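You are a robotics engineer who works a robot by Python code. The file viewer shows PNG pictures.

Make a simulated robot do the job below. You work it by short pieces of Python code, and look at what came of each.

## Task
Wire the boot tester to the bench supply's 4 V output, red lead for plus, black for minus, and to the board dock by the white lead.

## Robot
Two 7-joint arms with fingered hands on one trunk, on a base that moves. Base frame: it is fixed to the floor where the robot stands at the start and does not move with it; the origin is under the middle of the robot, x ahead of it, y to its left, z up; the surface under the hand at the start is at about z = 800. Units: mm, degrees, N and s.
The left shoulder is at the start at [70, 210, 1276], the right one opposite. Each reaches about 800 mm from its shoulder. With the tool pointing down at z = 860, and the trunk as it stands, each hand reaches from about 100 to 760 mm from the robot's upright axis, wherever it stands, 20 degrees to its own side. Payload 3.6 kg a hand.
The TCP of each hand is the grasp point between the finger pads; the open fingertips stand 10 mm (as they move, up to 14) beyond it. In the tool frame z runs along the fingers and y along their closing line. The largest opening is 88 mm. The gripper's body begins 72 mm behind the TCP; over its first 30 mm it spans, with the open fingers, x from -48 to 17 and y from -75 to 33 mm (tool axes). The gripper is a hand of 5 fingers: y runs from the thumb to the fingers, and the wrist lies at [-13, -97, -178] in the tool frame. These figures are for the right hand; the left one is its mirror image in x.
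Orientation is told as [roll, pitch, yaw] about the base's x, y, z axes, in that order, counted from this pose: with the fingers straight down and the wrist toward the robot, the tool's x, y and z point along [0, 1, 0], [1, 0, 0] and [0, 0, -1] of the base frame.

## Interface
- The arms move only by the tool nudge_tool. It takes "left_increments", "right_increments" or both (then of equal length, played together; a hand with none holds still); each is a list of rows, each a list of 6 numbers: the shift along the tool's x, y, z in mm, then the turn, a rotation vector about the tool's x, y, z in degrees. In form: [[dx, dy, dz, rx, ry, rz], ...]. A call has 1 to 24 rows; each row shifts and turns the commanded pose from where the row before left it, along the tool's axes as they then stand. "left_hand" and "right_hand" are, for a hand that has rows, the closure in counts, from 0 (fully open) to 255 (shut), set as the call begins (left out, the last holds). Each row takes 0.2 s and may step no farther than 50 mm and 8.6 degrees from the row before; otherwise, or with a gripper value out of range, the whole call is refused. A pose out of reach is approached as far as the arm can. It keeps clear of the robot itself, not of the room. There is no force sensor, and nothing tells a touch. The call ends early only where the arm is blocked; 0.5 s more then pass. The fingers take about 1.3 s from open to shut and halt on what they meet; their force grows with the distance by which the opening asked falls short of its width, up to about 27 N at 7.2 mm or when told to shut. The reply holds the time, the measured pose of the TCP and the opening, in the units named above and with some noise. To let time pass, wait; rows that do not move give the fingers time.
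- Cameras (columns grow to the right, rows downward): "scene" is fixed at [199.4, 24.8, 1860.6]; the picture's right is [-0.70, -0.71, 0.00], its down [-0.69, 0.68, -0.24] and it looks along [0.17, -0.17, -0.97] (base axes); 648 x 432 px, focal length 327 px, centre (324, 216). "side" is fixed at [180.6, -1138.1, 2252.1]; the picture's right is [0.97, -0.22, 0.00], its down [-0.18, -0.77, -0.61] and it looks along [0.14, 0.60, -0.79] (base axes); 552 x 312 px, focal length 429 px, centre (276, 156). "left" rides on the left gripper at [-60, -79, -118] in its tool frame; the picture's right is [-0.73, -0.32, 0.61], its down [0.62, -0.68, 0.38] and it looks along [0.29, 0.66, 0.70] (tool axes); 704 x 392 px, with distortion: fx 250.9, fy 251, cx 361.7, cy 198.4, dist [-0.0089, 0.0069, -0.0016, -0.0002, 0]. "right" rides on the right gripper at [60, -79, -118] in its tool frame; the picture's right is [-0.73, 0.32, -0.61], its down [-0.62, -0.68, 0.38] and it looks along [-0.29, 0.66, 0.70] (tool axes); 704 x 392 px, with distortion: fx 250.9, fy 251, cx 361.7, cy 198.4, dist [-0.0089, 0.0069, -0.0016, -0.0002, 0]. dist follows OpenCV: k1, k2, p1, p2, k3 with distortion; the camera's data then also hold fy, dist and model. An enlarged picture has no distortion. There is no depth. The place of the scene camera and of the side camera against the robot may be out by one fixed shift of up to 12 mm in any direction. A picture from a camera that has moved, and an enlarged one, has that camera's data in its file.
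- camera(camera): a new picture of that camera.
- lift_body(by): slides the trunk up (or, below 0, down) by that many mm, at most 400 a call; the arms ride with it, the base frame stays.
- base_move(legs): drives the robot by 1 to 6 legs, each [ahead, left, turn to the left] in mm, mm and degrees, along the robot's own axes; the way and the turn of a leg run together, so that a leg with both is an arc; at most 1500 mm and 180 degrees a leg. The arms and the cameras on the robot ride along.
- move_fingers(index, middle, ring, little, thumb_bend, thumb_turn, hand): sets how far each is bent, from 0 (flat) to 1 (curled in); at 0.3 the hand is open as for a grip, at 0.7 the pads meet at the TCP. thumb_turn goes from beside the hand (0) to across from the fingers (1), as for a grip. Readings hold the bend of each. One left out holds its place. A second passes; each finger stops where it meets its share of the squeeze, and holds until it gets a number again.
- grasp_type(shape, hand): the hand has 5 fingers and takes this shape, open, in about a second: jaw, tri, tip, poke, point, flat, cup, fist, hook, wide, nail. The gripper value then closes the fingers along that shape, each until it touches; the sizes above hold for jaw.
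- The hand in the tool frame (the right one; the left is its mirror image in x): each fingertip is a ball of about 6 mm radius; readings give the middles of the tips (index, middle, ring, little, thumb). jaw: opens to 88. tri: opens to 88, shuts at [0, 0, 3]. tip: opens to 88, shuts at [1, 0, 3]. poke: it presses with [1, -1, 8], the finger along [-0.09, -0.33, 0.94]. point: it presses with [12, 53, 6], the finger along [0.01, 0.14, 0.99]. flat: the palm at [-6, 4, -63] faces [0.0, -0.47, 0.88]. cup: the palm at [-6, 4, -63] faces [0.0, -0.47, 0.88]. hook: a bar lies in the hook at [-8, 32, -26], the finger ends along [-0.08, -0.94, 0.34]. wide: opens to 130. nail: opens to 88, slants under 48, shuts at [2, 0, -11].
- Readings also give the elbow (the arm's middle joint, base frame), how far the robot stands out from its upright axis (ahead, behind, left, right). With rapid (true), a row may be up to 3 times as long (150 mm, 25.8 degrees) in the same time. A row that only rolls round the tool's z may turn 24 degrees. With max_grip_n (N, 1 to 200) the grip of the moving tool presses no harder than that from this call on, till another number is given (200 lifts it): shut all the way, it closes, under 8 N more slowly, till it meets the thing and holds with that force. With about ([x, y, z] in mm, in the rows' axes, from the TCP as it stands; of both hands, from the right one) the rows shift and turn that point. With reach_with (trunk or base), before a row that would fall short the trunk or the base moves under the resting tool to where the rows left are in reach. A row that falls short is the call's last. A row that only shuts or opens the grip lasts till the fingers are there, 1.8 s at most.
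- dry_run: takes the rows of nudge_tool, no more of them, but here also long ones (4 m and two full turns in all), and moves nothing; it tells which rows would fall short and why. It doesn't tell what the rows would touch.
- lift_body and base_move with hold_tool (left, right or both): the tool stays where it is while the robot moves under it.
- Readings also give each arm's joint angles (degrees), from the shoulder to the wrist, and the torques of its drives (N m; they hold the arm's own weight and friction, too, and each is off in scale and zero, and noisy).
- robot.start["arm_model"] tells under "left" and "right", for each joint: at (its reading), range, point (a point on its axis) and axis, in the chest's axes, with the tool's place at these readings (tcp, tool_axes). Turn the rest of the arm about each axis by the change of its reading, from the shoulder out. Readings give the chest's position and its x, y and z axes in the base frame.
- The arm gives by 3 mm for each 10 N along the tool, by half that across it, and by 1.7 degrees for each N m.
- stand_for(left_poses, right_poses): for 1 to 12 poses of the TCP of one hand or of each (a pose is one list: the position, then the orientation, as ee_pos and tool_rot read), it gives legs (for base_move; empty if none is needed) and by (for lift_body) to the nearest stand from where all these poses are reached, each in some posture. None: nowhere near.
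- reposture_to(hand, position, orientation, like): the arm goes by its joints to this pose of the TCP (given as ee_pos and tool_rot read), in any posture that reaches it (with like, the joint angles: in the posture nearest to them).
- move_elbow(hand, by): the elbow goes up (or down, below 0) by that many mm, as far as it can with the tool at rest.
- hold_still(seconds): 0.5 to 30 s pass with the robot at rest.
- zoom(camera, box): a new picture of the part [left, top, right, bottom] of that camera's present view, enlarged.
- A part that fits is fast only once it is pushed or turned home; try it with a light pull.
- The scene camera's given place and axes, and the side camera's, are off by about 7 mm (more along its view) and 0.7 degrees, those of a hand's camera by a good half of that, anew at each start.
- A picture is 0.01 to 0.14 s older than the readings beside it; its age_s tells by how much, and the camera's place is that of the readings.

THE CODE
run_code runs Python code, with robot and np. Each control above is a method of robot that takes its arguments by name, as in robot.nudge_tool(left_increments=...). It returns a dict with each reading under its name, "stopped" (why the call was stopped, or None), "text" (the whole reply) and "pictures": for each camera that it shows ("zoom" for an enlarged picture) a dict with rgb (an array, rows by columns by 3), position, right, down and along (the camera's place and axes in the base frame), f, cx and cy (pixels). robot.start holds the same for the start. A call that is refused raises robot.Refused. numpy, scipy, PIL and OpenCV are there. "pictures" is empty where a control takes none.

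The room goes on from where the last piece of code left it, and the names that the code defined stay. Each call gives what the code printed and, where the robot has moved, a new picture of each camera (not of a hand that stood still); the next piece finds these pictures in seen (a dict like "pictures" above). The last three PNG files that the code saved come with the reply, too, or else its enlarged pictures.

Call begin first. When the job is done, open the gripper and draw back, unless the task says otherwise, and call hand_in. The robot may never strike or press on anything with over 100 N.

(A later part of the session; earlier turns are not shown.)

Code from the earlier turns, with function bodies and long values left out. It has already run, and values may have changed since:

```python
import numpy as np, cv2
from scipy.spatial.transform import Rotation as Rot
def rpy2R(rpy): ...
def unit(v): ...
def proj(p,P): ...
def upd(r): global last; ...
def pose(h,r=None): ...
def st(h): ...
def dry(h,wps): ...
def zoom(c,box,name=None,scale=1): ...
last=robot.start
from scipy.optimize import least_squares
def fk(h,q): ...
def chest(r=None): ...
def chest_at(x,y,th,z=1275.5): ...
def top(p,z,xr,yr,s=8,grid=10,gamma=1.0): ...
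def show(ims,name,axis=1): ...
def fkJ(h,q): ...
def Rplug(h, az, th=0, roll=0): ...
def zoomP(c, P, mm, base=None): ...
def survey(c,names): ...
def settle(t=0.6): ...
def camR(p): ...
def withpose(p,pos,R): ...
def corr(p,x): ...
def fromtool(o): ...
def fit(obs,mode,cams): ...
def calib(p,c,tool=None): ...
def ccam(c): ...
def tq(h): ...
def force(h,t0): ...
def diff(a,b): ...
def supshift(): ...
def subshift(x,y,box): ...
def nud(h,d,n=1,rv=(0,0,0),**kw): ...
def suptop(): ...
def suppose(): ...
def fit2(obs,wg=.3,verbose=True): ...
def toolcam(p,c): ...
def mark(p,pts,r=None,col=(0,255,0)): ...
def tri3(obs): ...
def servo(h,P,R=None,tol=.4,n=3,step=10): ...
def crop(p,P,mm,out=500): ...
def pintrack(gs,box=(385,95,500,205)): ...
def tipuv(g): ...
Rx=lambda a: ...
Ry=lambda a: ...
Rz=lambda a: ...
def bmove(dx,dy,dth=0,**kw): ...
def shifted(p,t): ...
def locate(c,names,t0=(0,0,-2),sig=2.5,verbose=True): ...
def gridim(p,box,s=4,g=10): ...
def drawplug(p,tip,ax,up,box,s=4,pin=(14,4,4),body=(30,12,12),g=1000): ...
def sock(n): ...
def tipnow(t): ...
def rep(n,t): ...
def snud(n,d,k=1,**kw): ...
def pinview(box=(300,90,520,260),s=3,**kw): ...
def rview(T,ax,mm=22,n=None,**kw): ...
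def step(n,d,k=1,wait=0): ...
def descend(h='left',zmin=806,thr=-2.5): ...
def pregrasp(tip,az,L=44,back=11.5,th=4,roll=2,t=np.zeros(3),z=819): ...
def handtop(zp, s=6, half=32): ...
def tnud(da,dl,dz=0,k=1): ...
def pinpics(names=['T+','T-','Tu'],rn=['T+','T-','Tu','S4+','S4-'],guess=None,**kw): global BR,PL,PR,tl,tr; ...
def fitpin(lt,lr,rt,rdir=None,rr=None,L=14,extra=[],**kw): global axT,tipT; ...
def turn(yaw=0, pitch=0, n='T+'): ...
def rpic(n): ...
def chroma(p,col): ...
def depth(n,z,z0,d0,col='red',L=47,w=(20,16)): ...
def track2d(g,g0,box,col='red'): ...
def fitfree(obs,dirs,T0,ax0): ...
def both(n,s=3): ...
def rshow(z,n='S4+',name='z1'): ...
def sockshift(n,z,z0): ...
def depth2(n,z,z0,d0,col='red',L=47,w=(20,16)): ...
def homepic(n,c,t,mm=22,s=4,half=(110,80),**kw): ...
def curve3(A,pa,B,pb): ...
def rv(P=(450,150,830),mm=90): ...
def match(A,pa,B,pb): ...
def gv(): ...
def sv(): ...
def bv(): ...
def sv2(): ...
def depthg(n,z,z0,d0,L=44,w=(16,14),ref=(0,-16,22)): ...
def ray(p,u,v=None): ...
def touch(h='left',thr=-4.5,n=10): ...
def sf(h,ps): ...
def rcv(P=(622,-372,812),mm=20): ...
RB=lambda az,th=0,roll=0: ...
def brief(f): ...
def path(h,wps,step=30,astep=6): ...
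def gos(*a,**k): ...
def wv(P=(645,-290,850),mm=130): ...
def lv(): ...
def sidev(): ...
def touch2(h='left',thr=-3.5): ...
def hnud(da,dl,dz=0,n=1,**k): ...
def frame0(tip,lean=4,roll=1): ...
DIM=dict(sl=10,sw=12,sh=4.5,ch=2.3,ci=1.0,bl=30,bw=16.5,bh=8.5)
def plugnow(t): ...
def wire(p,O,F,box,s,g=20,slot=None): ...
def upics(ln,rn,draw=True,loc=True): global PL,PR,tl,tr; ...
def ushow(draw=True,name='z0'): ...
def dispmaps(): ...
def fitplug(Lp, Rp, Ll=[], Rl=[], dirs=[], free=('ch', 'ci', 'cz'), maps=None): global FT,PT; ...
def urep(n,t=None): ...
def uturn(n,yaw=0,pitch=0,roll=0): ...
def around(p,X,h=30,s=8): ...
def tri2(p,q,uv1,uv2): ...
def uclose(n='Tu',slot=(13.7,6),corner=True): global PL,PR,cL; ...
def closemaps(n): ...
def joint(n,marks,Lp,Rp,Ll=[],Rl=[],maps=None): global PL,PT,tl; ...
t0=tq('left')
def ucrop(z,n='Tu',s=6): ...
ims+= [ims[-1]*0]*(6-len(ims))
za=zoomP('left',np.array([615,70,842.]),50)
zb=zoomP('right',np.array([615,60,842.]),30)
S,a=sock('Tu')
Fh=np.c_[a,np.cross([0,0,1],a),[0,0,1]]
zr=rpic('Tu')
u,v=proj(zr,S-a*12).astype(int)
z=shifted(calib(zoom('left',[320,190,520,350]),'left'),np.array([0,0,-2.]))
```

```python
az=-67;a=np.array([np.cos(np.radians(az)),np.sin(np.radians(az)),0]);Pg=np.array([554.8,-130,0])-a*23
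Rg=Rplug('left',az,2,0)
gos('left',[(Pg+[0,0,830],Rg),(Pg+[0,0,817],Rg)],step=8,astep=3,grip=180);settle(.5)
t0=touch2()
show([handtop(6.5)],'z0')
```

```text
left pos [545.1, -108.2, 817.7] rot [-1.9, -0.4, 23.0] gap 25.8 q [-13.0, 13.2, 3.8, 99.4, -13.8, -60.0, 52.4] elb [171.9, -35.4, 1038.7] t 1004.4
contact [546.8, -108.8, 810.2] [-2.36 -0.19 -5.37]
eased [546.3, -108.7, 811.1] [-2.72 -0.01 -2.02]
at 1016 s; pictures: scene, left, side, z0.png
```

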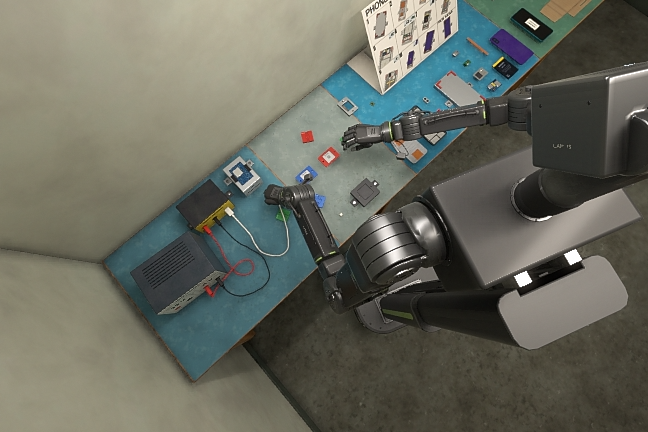

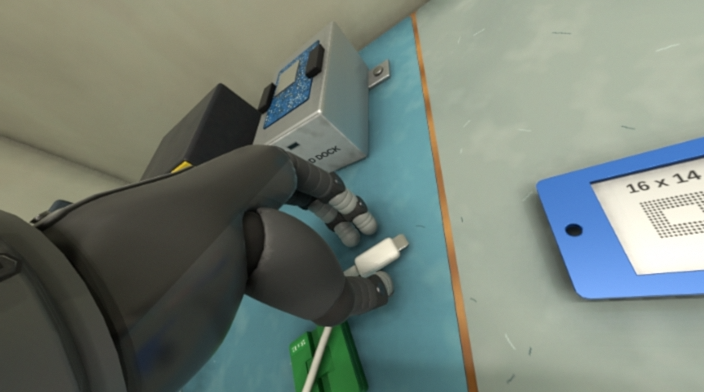

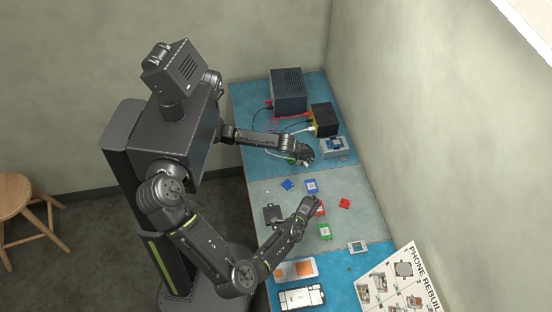

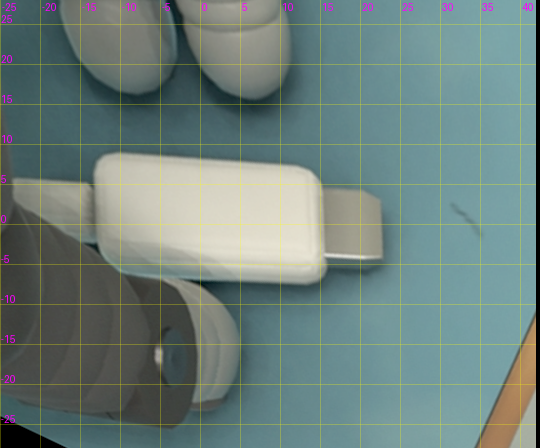

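```python
hnud(-.8,0,.8,rv=(0,0,-1.2));hnud(-.8,0,-1.2,rv=(0,0,-1.2));settle(.5);print(force('left',t0));ims=[handtop(6.5)]
rs=[rcv((548,-112,805),12)]
for g in (205,220,233):
    nud('left',[0,0,0],3,grip=g);print(g,last['left_ee_pos'],last['left_finger_gap'],np.array(last['left_fingertips'])[[0,1,4]].ravel(),force('left',t0))
ims.append(handtop(6.5));rs.append(rcv((548,-112,805),12))
nud('left',[0,0,12],4);settle(.6);ims.append(handtop(6.5));rs.append(rcv((548,-112,815),12))
show(ims,'z0');show([cv2.resize(np.hstack(rs),None,fx=1.4,fy=1.4)],'z1')
```

```text
[-1.71  1.56 -4.36]
205 [545.0, -107.1, 809.9] 18.6 [ -7.6  12.3   2.5   8.6  13.5   2.    0.  -11.5   1.8] [-1.57  0.82 -0.87]
220 [544.8, -106.8, 810.0] 13.9 [ -6.7  10.6   3.1   7.1  11.5   1.4  -0.8 -10.8   1.7] [-1.29  1.13 -1.62]
233 [544.6, -107.1, 810.4] 9.4 [-7.7 10.1  2.6  8.1  9.6  2.3  0.1 -9.   0.9] [-1.72  0.32 -1.37]
at 1024 s; pictures: scene, left, side, z0.png, z1.png
```

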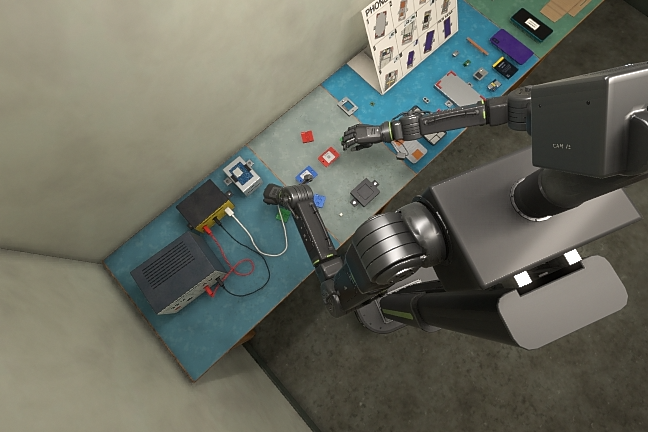

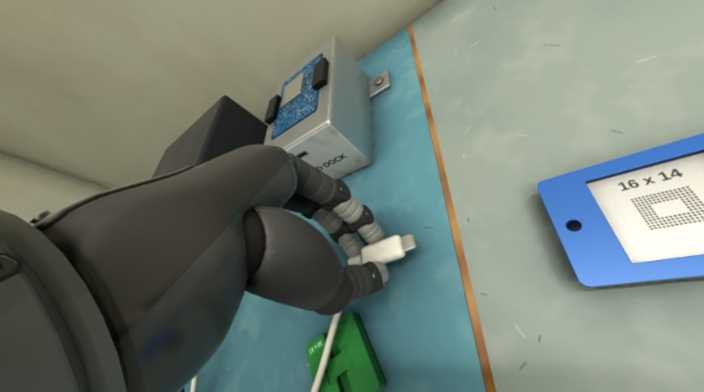

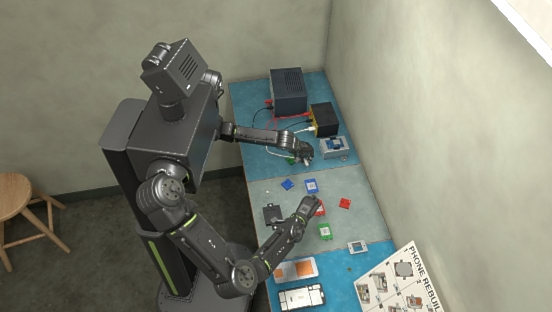

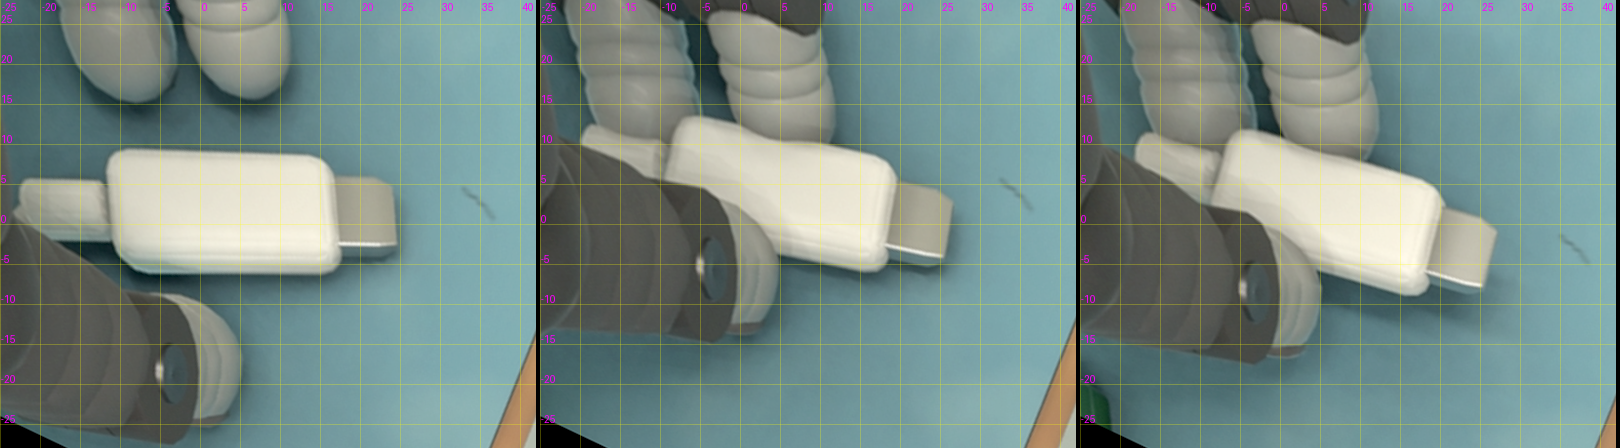

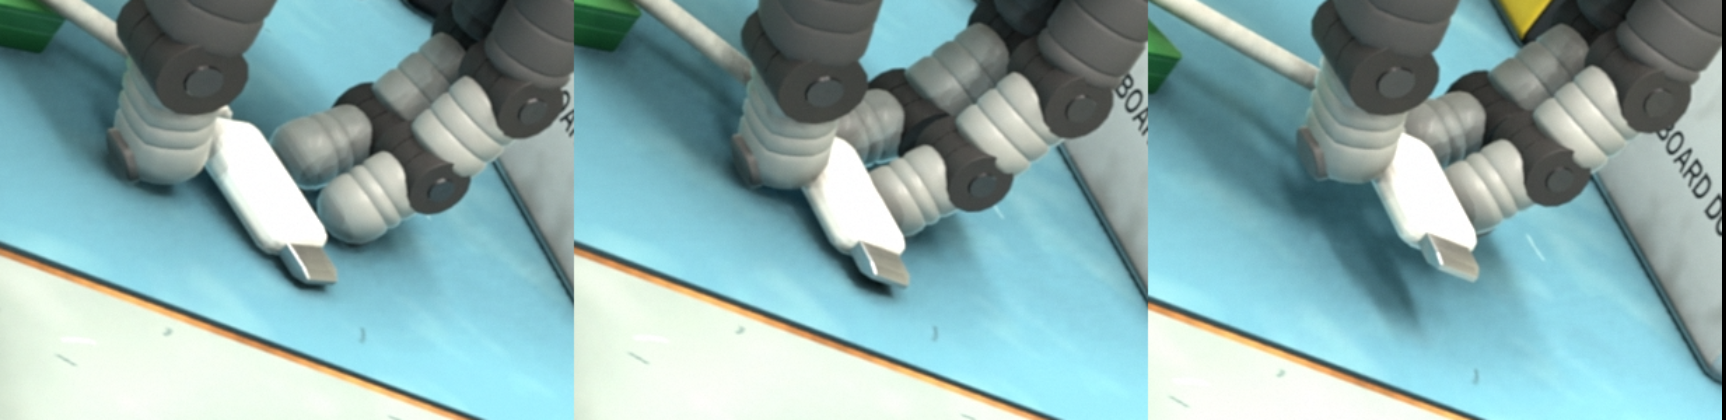

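```python
nud('left',[0,0,-8],3,rv=(0,0,12));nud('left',[0,0,-3],2);settle(.5);print(last['left_ee_pos'],force('left',t0))
nud('left',[0,0,0],3,grip=212);nud('left',[0,0,0],3,grip=178);nud('left',[0,0,3],1);settle(.5)
show([handtop(9),cv2.resize(rcv((548,-112,805),12),None,fx=1.4,fy=1.4)],'z0');st('left')
```

```text
[546.6, -106.5, 810.5] [ 1.64 -1.02 -4.35]
left pos [545.0, -108.1, 811.8] rot [-1.9, -0.2, 32.4] gap 27.2 q [-11.0, 12.1, 2.4, 97.4, -19.1, -64.8, 62.3] elb [179.7, -48.1, 1038.2] t 1032.2
at 1032 s; pictures: scene, left, side, z0.png
```

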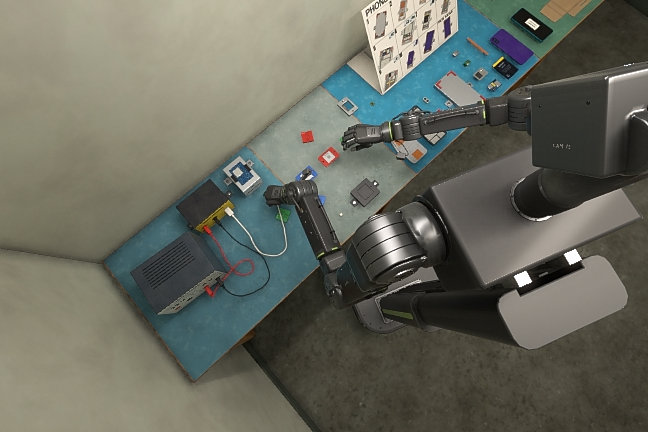

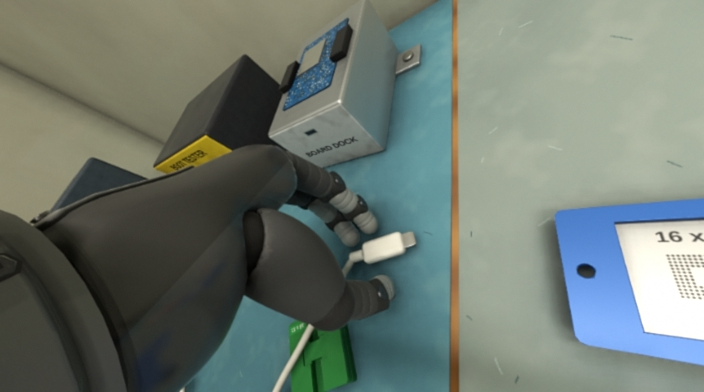

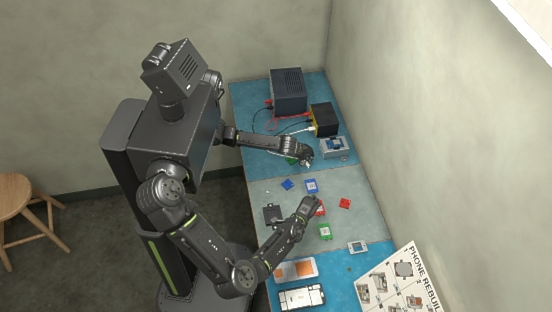

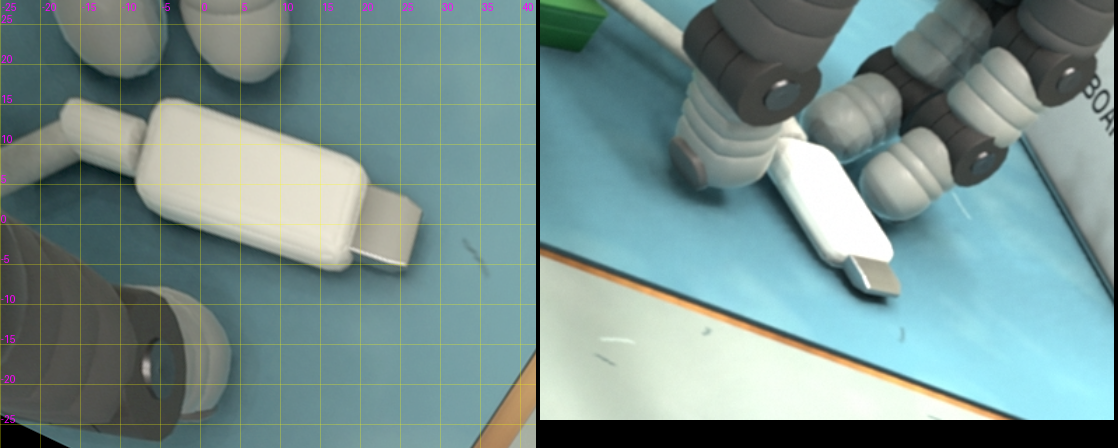

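```python
hnud(6.0,2.6,2,4,rv=(0,0,-17));settle(.5)
t0=touch2();st('left')
show([handtop(6.5)],'z0')
```

```text
contact [550.6, -111.7, 811.0] [-2.66 -0.86 -4.17]
eased [551.2, -112.7, 809.1] [-2.7   1.26 -0.16]
left pos [551.2, -112.7, 809.1] rot [-1.8, -0.4, 15.3] gap 26.8 q [-13.0, 19.8, -0.7, 97.3, -7.9, -55.7, 51.0] elb [187.1, -7.5, 1047.2] t 1040.6
at 1041 s; pictures: scene, left, side, z0.png
```

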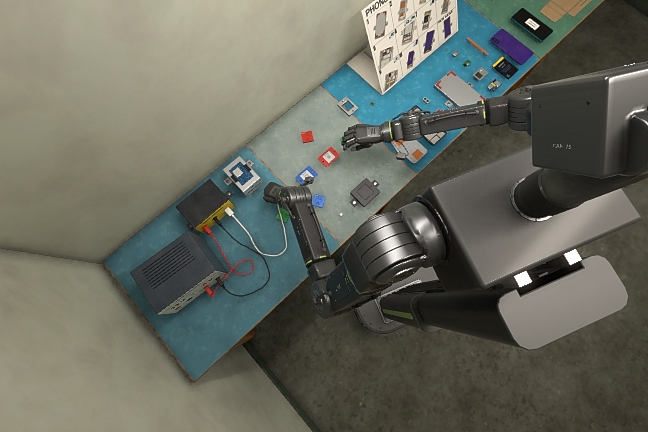

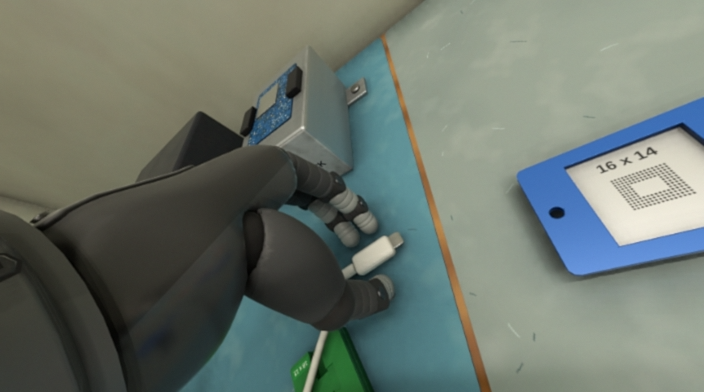

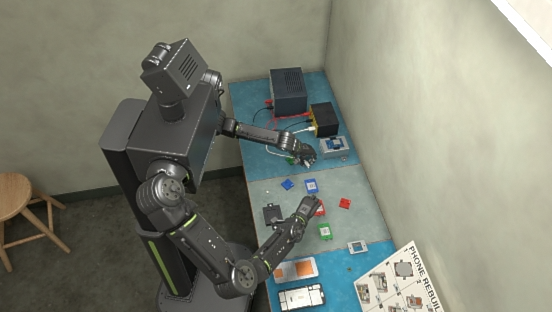

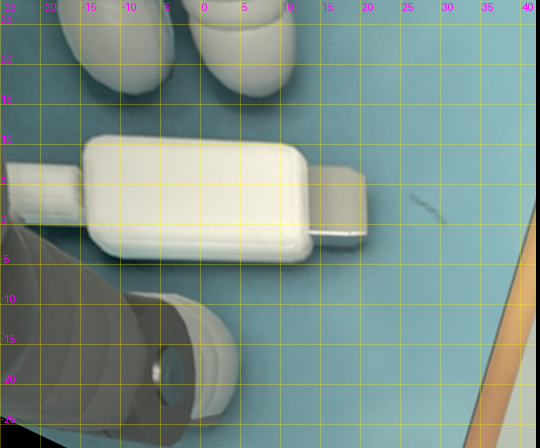

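```python
hnud(-.6,.4,-.3,rv=(0,0,-1.5));settle(.5);print(force('left',t0));ims=[handtop(5.5)]
for g in (205,219,231):
    nud('left',[0,0,0],3,grip=g);print(g,last['left_ee_pos'],last['left_finger_gap'],np.array(last['left_fingertips'])[[0,1,4]].ravel(),force('left',t0))
ims.append(handtop(5.5));rs=[rcv((552,-115,805),12)]
nud('left',[0,0,12],4);settle(.6);ims.append(handtop(5.5));rs.append(rcv((552,-115,815),12))
show(ims,'z0');show([cv2.resize(np.hstack(rs),None,fx=1.4,fy=1.4)],'z1')
```

```text
[-3.19  0.53 -1.44]
205 [549.5, -110.9, 809.7] 18.1 [ -6.3  13.1   3.1   7.3  14.9   2.2  -0.2 -12.5   1.2] [ 0.73 -0.14 -2.55]
219 [550.0, -111.4, 809.7] 11.4 [ -6.6  10.9   1.8   6.6  12.2   2.4  -0.2 -11.    2.5] [-0.34  0.1  -2.93]
231 [549.8, -111.6, 809.4] 10.4 [ -6.9  10.1   3.2   6.8  11.2   4.2   0.5 -10.2   2. ] [-1.6   0.65 -0.2 ]
at 1048 s; pictures: scene, left, side, z0.png, z1.png
```

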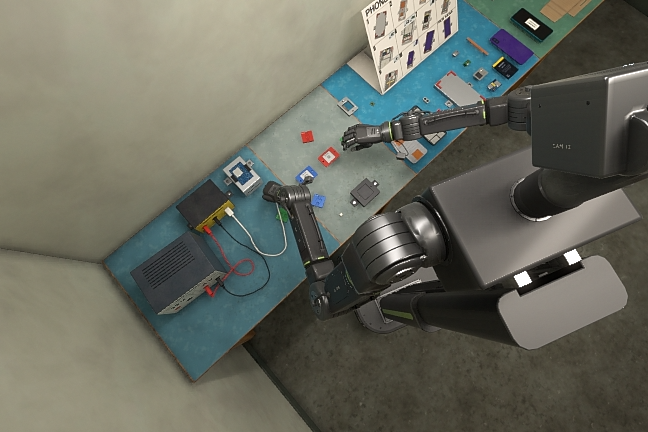

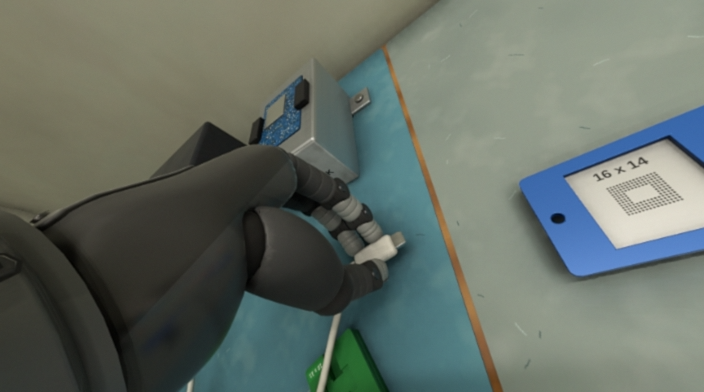

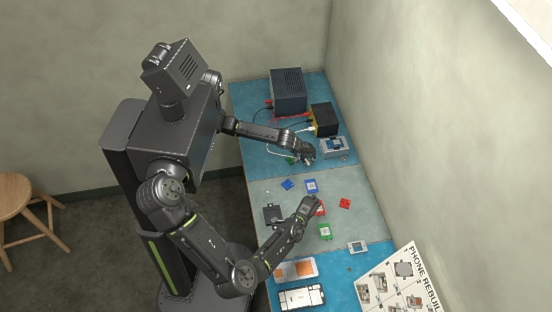

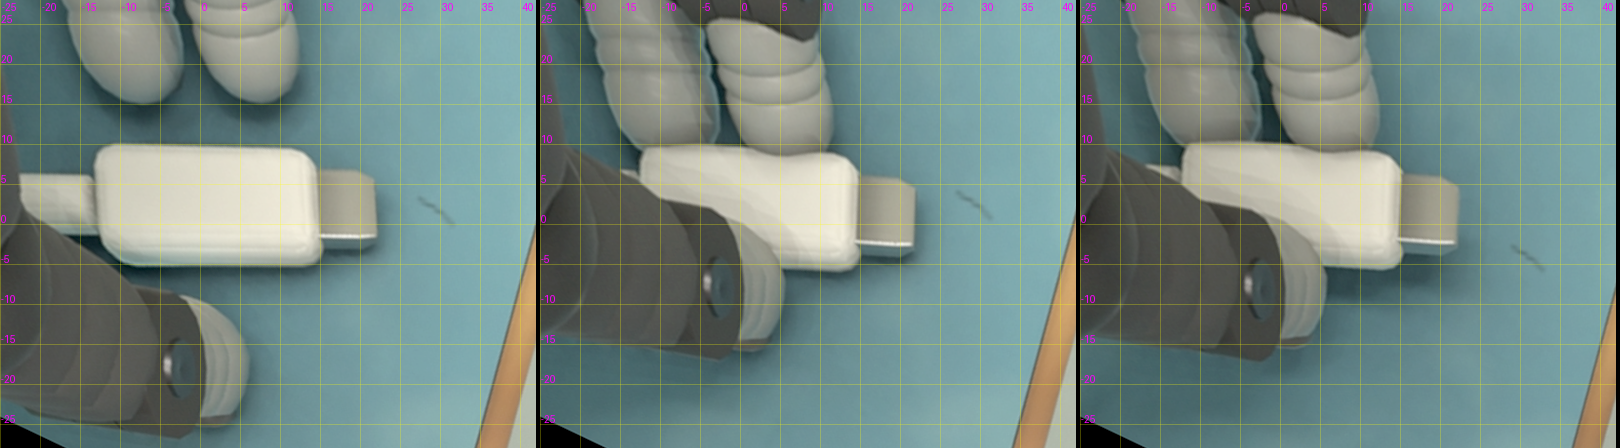

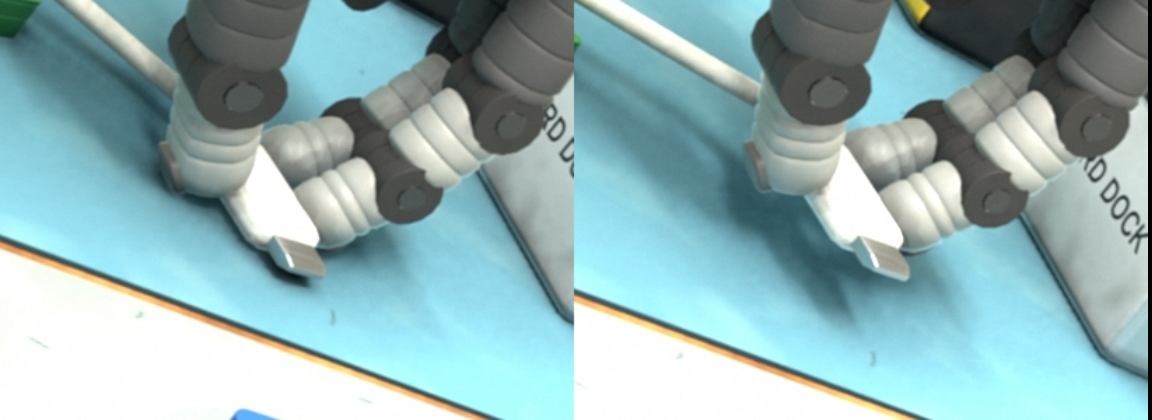

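```python
import inspect
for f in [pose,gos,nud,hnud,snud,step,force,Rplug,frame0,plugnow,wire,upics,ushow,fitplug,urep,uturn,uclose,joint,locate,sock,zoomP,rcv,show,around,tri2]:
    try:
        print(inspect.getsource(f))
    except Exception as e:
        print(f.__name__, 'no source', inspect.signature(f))
print(DIM)
print(pose('left'),pose('right'))
```

```text
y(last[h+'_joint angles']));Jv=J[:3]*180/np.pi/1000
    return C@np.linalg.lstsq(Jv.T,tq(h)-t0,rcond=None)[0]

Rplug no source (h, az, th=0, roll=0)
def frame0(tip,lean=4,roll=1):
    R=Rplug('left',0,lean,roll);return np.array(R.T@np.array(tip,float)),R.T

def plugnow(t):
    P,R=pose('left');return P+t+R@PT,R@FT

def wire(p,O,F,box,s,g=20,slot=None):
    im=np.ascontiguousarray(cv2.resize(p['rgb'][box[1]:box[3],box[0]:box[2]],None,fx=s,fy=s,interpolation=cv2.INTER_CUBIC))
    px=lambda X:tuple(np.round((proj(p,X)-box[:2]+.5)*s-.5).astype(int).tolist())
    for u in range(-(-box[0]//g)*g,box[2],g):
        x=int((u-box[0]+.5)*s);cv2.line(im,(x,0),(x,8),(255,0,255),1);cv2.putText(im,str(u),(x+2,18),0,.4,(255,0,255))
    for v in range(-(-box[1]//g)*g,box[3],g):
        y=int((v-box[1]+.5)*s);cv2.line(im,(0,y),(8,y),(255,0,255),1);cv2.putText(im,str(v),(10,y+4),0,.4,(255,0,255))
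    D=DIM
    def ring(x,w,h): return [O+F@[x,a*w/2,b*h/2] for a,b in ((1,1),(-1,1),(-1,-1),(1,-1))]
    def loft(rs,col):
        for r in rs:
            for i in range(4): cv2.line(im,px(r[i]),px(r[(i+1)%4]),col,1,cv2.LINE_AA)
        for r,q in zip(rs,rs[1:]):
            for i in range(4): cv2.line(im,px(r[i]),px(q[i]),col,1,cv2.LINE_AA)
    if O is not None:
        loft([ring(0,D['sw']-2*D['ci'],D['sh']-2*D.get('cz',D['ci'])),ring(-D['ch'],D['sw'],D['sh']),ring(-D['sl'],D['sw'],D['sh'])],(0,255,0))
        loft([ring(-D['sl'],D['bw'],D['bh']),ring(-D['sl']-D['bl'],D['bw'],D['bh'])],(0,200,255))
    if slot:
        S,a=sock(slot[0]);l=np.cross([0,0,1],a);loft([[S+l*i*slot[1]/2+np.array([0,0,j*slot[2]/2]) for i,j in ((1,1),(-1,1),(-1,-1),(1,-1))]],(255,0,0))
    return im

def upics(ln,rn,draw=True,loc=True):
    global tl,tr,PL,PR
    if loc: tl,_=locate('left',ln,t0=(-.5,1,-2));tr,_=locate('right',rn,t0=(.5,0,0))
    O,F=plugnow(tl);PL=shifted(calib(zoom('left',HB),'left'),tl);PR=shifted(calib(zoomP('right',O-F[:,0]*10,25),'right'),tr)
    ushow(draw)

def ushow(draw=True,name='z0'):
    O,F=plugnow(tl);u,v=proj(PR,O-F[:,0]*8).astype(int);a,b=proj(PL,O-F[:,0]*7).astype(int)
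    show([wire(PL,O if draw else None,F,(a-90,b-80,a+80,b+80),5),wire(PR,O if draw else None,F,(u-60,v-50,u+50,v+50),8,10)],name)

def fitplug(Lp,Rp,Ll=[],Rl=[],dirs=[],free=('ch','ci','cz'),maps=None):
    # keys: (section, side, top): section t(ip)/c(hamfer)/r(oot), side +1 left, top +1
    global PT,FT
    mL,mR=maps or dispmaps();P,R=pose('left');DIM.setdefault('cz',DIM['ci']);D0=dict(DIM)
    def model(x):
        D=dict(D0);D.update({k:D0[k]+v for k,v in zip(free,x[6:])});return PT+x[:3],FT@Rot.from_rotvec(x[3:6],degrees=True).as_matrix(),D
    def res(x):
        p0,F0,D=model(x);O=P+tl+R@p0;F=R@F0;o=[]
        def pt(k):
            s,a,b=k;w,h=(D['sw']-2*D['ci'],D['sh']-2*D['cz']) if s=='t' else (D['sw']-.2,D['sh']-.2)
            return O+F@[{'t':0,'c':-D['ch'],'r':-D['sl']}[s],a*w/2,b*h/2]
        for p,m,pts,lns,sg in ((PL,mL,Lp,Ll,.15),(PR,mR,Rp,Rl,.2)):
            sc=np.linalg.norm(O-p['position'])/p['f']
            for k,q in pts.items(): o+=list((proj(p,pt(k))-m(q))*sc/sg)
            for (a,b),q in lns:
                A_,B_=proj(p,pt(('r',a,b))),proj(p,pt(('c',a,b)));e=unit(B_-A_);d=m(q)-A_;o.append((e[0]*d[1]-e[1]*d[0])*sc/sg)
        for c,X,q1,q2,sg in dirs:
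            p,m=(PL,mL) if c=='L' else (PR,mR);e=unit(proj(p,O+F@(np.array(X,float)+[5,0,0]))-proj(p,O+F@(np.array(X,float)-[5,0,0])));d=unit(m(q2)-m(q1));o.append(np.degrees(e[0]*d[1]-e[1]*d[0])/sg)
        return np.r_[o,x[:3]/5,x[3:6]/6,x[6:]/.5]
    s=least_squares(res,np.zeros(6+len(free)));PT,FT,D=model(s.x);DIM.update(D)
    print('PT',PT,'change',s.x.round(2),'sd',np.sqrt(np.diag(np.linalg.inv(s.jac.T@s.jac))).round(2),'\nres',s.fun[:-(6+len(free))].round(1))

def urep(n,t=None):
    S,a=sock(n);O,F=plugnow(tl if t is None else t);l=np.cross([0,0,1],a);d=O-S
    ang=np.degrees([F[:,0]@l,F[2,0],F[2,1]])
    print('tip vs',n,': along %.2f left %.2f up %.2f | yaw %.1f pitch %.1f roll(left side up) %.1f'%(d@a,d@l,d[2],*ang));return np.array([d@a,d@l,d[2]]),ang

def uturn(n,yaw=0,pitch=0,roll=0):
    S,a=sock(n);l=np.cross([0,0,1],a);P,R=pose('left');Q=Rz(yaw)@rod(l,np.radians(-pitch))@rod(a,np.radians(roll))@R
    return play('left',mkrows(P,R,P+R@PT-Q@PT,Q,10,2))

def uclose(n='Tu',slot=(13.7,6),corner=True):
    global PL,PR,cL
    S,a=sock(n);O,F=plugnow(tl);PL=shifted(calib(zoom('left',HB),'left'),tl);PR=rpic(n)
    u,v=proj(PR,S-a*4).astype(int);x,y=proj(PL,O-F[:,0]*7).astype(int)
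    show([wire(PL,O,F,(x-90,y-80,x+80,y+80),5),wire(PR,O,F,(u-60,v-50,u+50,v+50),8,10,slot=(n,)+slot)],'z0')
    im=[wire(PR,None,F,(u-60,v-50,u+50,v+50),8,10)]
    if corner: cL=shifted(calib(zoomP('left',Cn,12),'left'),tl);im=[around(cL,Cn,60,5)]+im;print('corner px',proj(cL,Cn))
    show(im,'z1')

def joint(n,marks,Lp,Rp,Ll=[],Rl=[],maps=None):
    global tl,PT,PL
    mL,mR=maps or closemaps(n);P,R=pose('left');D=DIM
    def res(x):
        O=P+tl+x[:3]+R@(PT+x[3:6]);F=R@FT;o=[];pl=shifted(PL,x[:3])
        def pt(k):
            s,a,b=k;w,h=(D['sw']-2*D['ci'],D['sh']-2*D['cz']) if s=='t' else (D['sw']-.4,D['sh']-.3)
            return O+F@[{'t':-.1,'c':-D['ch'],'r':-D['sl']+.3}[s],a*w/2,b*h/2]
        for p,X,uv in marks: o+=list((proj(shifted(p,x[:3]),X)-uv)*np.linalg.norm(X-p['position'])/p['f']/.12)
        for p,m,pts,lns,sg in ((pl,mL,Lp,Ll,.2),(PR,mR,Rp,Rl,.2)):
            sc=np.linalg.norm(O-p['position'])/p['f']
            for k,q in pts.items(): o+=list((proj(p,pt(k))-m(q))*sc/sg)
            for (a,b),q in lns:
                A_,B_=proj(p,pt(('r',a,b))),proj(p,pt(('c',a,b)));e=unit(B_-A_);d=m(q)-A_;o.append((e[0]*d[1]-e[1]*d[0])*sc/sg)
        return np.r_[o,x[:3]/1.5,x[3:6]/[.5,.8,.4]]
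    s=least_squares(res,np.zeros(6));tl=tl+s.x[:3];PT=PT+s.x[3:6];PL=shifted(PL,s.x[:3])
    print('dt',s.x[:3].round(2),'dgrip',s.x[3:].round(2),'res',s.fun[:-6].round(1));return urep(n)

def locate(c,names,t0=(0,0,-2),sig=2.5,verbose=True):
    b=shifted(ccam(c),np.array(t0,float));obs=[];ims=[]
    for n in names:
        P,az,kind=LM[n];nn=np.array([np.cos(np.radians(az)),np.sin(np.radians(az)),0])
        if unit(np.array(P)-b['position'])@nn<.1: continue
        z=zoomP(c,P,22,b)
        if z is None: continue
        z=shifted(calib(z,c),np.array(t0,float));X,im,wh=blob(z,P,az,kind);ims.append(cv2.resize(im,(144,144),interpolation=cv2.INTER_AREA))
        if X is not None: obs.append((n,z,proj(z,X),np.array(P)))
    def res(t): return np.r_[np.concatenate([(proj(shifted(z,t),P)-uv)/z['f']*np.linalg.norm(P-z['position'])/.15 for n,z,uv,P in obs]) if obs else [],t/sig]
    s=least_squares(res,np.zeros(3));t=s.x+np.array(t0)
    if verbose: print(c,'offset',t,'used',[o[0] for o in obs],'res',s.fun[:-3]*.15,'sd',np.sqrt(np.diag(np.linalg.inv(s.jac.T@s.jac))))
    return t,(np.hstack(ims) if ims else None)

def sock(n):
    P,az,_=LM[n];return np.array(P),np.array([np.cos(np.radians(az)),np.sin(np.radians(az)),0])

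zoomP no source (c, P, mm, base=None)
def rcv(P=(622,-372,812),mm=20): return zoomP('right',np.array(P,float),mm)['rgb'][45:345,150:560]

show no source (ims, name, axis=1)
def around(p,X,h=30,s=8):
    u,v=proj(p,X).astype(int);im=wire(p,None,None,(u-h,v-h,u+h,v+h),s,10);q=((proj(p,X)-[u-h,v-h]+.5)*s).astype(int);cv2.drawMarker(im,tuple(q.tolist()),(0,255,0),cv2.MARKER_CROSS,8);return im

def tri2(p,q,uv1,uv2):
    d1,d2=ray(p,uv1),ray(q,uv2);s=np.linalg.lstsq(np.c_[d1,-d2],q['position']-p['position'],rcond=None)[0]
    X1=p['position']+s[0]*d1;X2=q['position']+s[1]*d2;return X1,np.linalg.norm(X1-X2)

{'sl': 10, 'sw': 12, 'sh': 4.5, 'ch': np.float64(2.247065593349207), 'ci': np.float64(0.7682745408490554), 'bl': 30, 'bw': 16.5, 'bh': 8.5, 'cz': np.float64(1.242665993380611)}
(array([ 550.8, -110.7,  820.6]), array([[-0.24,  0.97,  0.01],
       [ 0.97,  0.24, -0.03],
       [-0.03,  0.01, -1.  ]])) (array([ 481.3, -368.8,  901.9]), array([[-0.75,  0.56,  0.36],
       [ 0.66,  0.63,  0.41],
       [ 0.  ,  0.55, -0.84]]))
at 1048 s; pictures: none, as the robot has not moved
```

```python
P,R=pose('left')
r=gos('left',[(np.array([550,-111,866.]),R)],step=8)
print(pose('left'))
a=zoomP('scene',np.array([520,-60,810.]),170)['rgb']
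b=zoomP('side',np.array([520,-60,820.]),170)['rgb']
show([a,cv2.resize(b,(int(b.shape[1]*a.shape[0]/b.shape[0]),a.shape[0]))],'z0')
```

```text
left pos [549.6, -111.1, 865.6] rot [-1.9, -0.4, 14.1] gap 10.0 q [-14.8, 23.6, 0.6, 108.8, -3.0, -65.0, 48.9] elb [189.5, 15.7, 1056.8] t 1049.9
(array([ 549.6, -111.1,  865.6]), array([[-0.24,  0.97,  0.01],
       [ 0.97,  0.24, -0.03],
       [-0.03,  0.01, -1.  ]]))
at 1050 s; pictures: scene, left, side, z0.png
```

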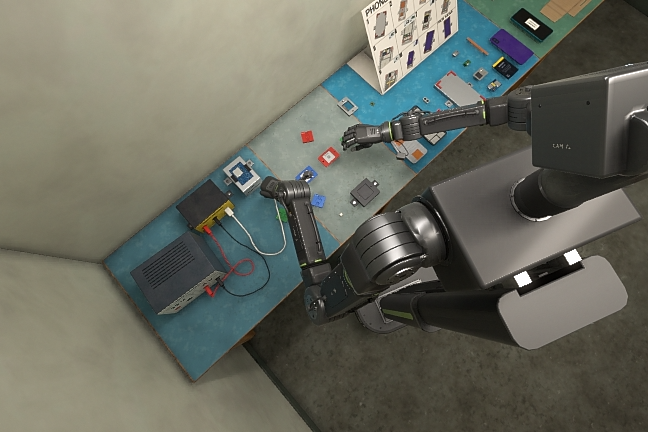

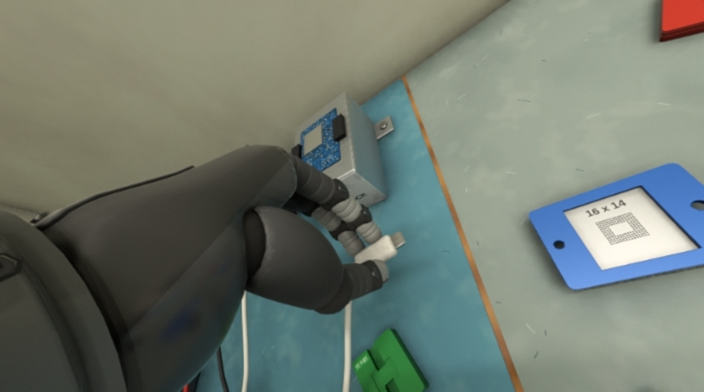

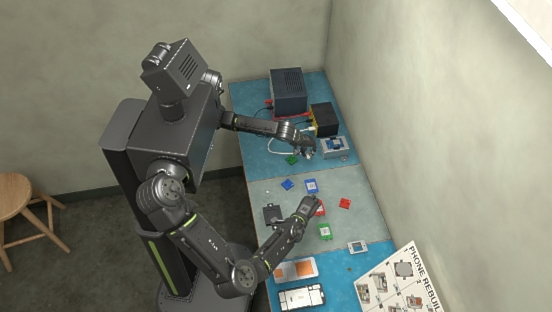

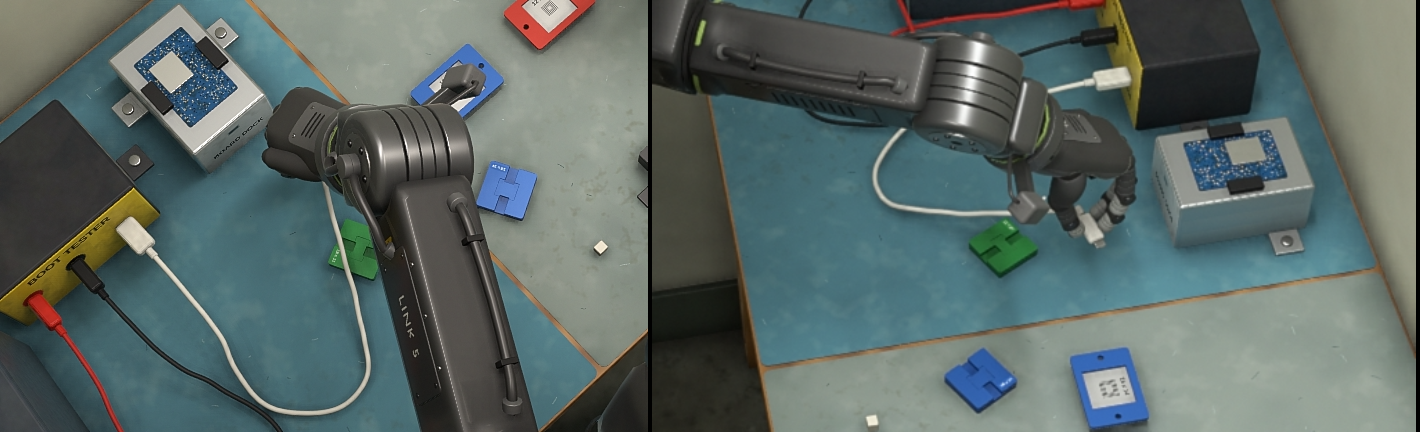

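```python
P,R=pose('left')
print(dry('left',[(np.array([553,-90,868.]),Rplug('left',-40,2,0)),(np.array([556,-66,862.]),Rplug('left',-1.5,2,0))]) )
r=gos('left',[(np.array([552,-92,868.]),Rplug('left',-40,2,0)),(np.array([555,-66,862.]),Rplug('left',-1.5,2,0))],step=8,astep=5)
a=zoomP('scene',np.array([520,-60,810.]),170)['rgb']
b=zoomP('side',np.array([520,-60,820.]),170)['rgb']
show([a,cv2.resize(b,(int(b.shape[1]*a.shape[0]/b.shape[0]),a.shape[0]))],'z0')
```

```text
every row is in reach
left fingertips at the last pose, as now bent (base frame): [[564.0, -54.0, 859.0], [550.0, -53.0, 859.0], [532.0, -69.0, 916.0], [523.0, -69.0, 920.0], [556.0, -75.0, 860.0]]
{'stopped': None, 'text': 'every row is in reach\nleft fingertips at the last pose, as now bent (base frame): [[564.0, -54.0, 859.0], [550.0, -53.0, 859.0], [532.0, -69.0, 916.0], [523.0, -69.0, 920.0], [556.0, -75.0, 860.0]]', 'every row is in reach': '', 'left fingertips at the last pose, as now bent (base frame)': [[564.0, -54.0, 859.0], [550.0, -53.0, 859.0], [532.0, -69.0, 916.0], [523.0, -69.0, 920.0], [556.0, -75.0, 860.0]], 'pictures': {}}
left pos [555.0, -66.0, 862.6] rot [-2.1, 0.1, 88.5] gap 9.5 q [70.3, 52.4, -119.9, 91.9, 58.3, -81.1, 167.7] elb [444.6, 27.3, 1249.5] t 1054.8
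at 1055 s; pictures: scene, left, side, z0.png
```

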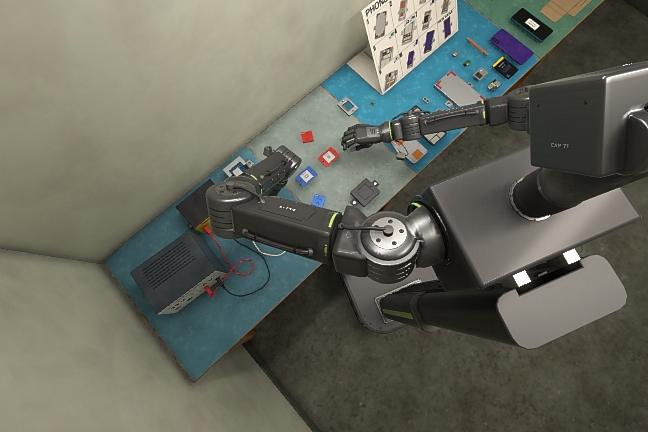

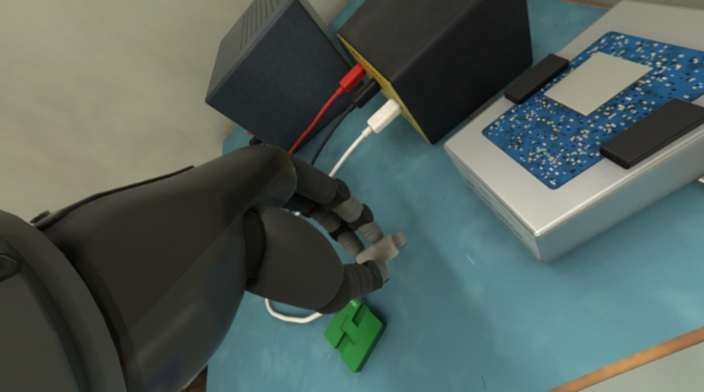

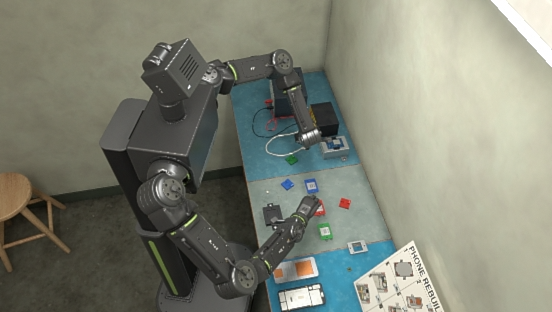

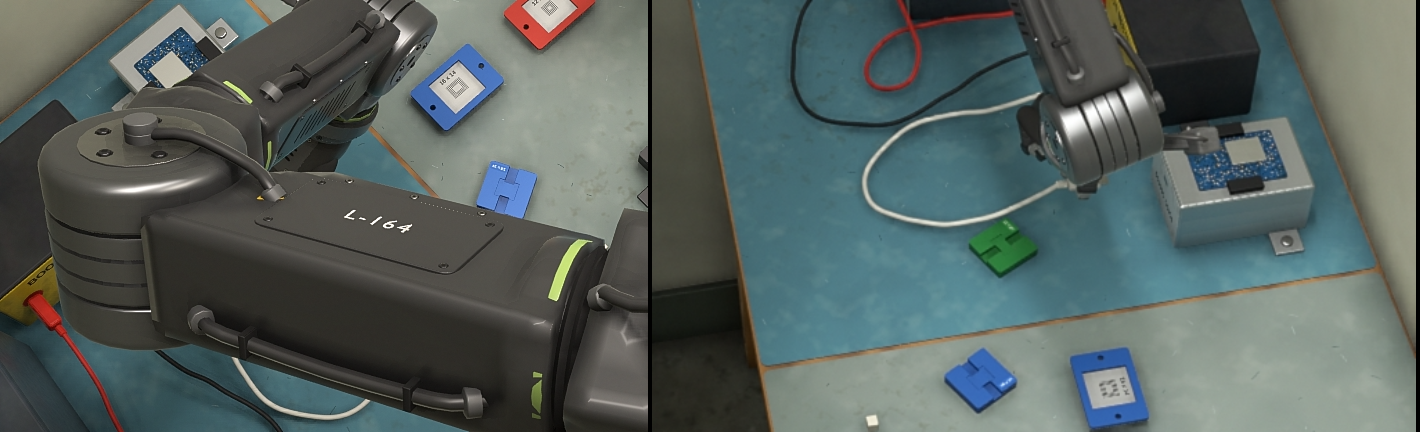

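```python
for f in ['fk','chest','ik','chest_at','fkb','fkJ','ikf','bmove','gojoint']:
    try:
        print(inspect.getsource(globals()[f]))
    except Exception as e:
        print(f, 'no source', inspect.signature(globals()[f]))
print(fk('left',np.array(last['left_joint angles'])))
print(chest())
```

```text
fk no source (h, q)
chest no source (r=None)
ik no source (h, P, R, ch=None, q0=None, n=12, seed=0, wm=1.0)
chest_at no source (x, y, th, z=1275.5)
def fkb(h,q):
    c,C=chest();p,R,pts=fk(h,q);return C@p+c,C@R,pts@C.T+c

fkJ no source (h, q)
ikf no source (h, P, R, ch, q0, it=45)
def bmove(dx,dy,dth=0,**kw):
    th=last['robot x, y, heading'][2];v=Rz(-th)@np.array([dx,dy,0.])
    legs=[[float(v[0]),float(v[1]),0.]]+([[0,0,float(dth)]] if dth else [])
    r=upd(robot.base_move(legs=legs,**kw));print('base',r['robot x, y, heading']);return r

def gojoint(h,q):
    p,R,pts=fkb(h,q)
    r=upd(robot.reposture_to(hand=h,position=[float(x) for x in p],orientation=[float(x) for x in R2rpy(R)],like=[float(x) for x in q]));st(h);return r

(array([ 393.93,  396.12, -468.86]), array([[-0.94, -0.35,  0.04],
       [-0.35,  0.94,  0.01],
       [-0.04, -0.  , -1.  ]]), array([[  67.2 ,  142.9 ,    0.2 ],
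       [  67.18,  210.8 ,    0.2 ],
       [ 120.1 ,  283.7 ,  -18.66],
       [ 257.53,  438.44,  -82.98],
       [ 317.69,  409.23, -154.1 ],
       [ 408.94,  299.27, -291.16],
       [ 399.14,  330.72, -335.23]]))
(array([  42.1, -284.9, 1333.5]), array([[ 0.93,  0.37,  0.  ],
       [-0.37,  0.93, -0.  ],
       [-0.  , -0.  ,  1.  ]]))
at 1055 s; pictures: none, as the robot has not moved
```

```python
rng_=np.array(robot.start['arm_model']['left']['range'])
def ikm(P,R,ch,q0):
    c,C=ch
    def res(q):
        p,r,_=fk('left',q);p=C@p+c;r=C@r
        m=np.minimum(q-rng_[:,0],rng_[:,1]-q)
        return np.r_[(p-P)*2,Rot.from_matrix(r@R.T).as_rotvec(degrees=True)*5,np.exp(-m/12)*2]
    s=least_squares(res,np.clip(q0,rng_[:,0]+.1,rng_[:,1]-.1),bounds=(rng_[:,0],rng_[:,1]),max_nfev=40)
    return s.x,np.abs(s.fun[:6]).max(),np.minimum(s.x-rng_[:,0],rng_[:,1]-s.x).min()
q0=np.array(last['left_joint angles']);Rg=Rplug('left',-1.5,2,0)
for (x,y,th,z) in [(38,-286,-22,1334),(38,-286,-22,1395),(38,-286,-35,1334),(38,-286,-35,1395),(38,-286,-45,1395),(38,-286,-55,1395),(0,-340,-22,1334),(38,-286,-22,1270)]:
    for X in (570,607):
        q,e,m=ikm(np.array([X,-66,847.]),Rg,chest_at(x,y,th,z),q0);print((x,y,th,z),X,q.round(0),'err %.2f margin %.1f'%(e,m))
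```

```text
(38, -286, -22, 1334) 570 [  74.   46. -129.   84.   64.  -74.  167.] err 0.04 margin 5.3
(38, -286, -22, 1334) 607 [  75.   42. -130.   74.   69.  -71.  160.] err 0.01 margin 10.1
(38, -286, -22, 1395) 570 [  61.   41. -121.   69.   61.  -70.  163.] err 0.02 margin 8.8
(38, -286, -22, 1395) 607 [  62.   36. -124.   58.   68.  -66.  156.] err 0.01 margin 14.7
(38, -286, -35, 1334) 570 [  60.   67. -114.   92.   56.  -76.  169.] err 0.05 margin 3.0
(38, -286, -35, 1334) 607 [  68.   63. -123.   84.   63.  -71.  164.] err 0.02 margin 7.8
(38, -286, -35, 1395) 570 [ 41.  60. -96.  79.  51. -73. 165.] err 0.03 margin 6.7
(38, -286, -35, 1395) 607 [  51.   56. -109.   69.   60.  -68.  161.] err 0.02 margin 11.0
(38, -286, -45, 1395) 570 [ 16.  69. -72.  83.  48. -71. 167.] err 0.04 margin 5.0
(38, -286, -45, 1395) 607 [ 27.  67. -82.  75.  54. -68. 162.] err 0.03 margin 10.3
(38, -286, -55, 1395) 570 [-23.  70. -35.  85.  46. -68. 168.] err 0.16 margin 4.3
(38, -286, -55, 1395) 607 [ 11.  75. -77.  77.  59. -58. 167.] err 0.08 margin 4.7
(0, -340, -22, 1334) 570 [  73.   49. -128.   74.   65.  -69.  156.] err 0.01 margin 12.2
(0, -340, -22, 1334) 607 [  71.   45. -127.   62.   70.  -67.  148.] err 0.01 margin 14.3
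(38, -286, -22, 1270) 570 [  88.   50. -137.   95.   69.  -77.  168.] err 0.04 margin 3.7
(38, -286, -22, 1270) 607 [  88.   47. -136.   86.   72.  -75.  161.] err 0.02 margin 5.9
at 1055 s; pictures: none, as the robot has not moved
```

```python
r=upd(robot.lift_body(by=50,hold_tool='both'));print(r['stopped'],r['chest position']);st('left');st('right')
for P_,o in [([520,-280,890],[0,-35,60]),([530,-260,880],[0,-35,60]),([530,-250,870],[0,-40,65]),([540,-240,880],[0,-30,60])]:
    R_=rpy2R(o);c=np.array(P_)+R_@[60,-79,-118];al=R_@[-.29,.66,.70]
    d=np.array([615,-66,842])-c
    print(P_,o,'cam',c.round(0),'dist %.0f'%np.linalg.norm(d),'dir',unit(d).round(2),'off-axis %.0f'%np.degrees(np.arccos(unit(d)@unit(al))))
    dry('right',[(np.array(P_,float),R_)])
```

```text
None [41.5, -284.6, 1383.8]
left pos [555.6, -65.8, 862.7] rot [-1.8, 0.2, 88.4] gap 9.0 q [64.1, 46.2, -120.6, 81.2, 58.2, -74.7, 167.6] elb [445.2, 1.0, 1270.4] t 1056.5
right pos [481.5, -369.4, 900.5] rot [0.1, -33.1, 48.3] gap 18.2 q [39.3, 21.0, -89.2, 72.0, 4.9, 11.3, 38.2] elb [165.6, -649.9, 1156.0] t 1056.5
[520, -280, 890] [0, -35, 60] cam [ 402. -365.  941.] dist 380 dir [ 0.56  0.79 -0.26] off-axis 12
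every row is in reach
right fingertips at the last pose, as now bent (base frame): [[523.0, -266.0, 897.0], [535.0, -273.0, 897.0], [547.0, -281.0, 900.0], [556.0, -291.0, 909.0], [514.0, -290.0, 879.0]]
[530, -260, 880] [0, -35, 60] cam [ 412. -345.  931.] dist 356 dir [ 0.57  0.78 -0.25] off-axis 11
every row is in reach
right fingertips at the last pose, as now bent (base frame): [[533.0, -246.0, 887.0], [545.0, -253.0, 887.0], [557.0, -261.0, 890.0], [566.0, -271.0, 899.0], [525.0, -270.0, 869.0]]
[530, -250, 870] [0, -40, 65] cam [ 418. -348.  910.] dist 351 dir [ 0.56  0.8  -0.19] off-axis 8
right hand would fall short: row 1 (row 1: the arm is stretched; short by 28.0 mm and 4.0 degrees; the last pose is in reach with the trunk moved by -100.0 mm; with reach_with the robot looks for a place from which the rows are in reach)
right fingertips at the last pose, as now bent (base frame): [[532.0, -236.0, 878.0], [544.0, -242.0, 878.0], [556.0, -249.0, 881.0], [566.0, -259.0, 890.0], [526.0, -260.0, 858.0]]
[540, -240, 880] [0, -30, 60] cam [ 424. -320.  943.] dist 333 dir [ 0.57  0.76 -0.3 ] off-axis 10
right hand would fall short: row 1 (row 1: the arm would meet the robot's body; short by 6.0 mm and 1.0 degrees; the last pose is in reach with the trunk moved by -100.0 mm; with reach_with the robot looks for a place from which the rows are in reach)
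right fingertips at the last pose, as now bent (base frame): [[543.0, -225.0, 885.0], [555.0, -232.0, 886.0], [567.0, -240.0, 889.0], [577.0, -249.0, 898.0], [534.0, -251.0, 870.0]]
at 1056 s; pictures: scene, side
```

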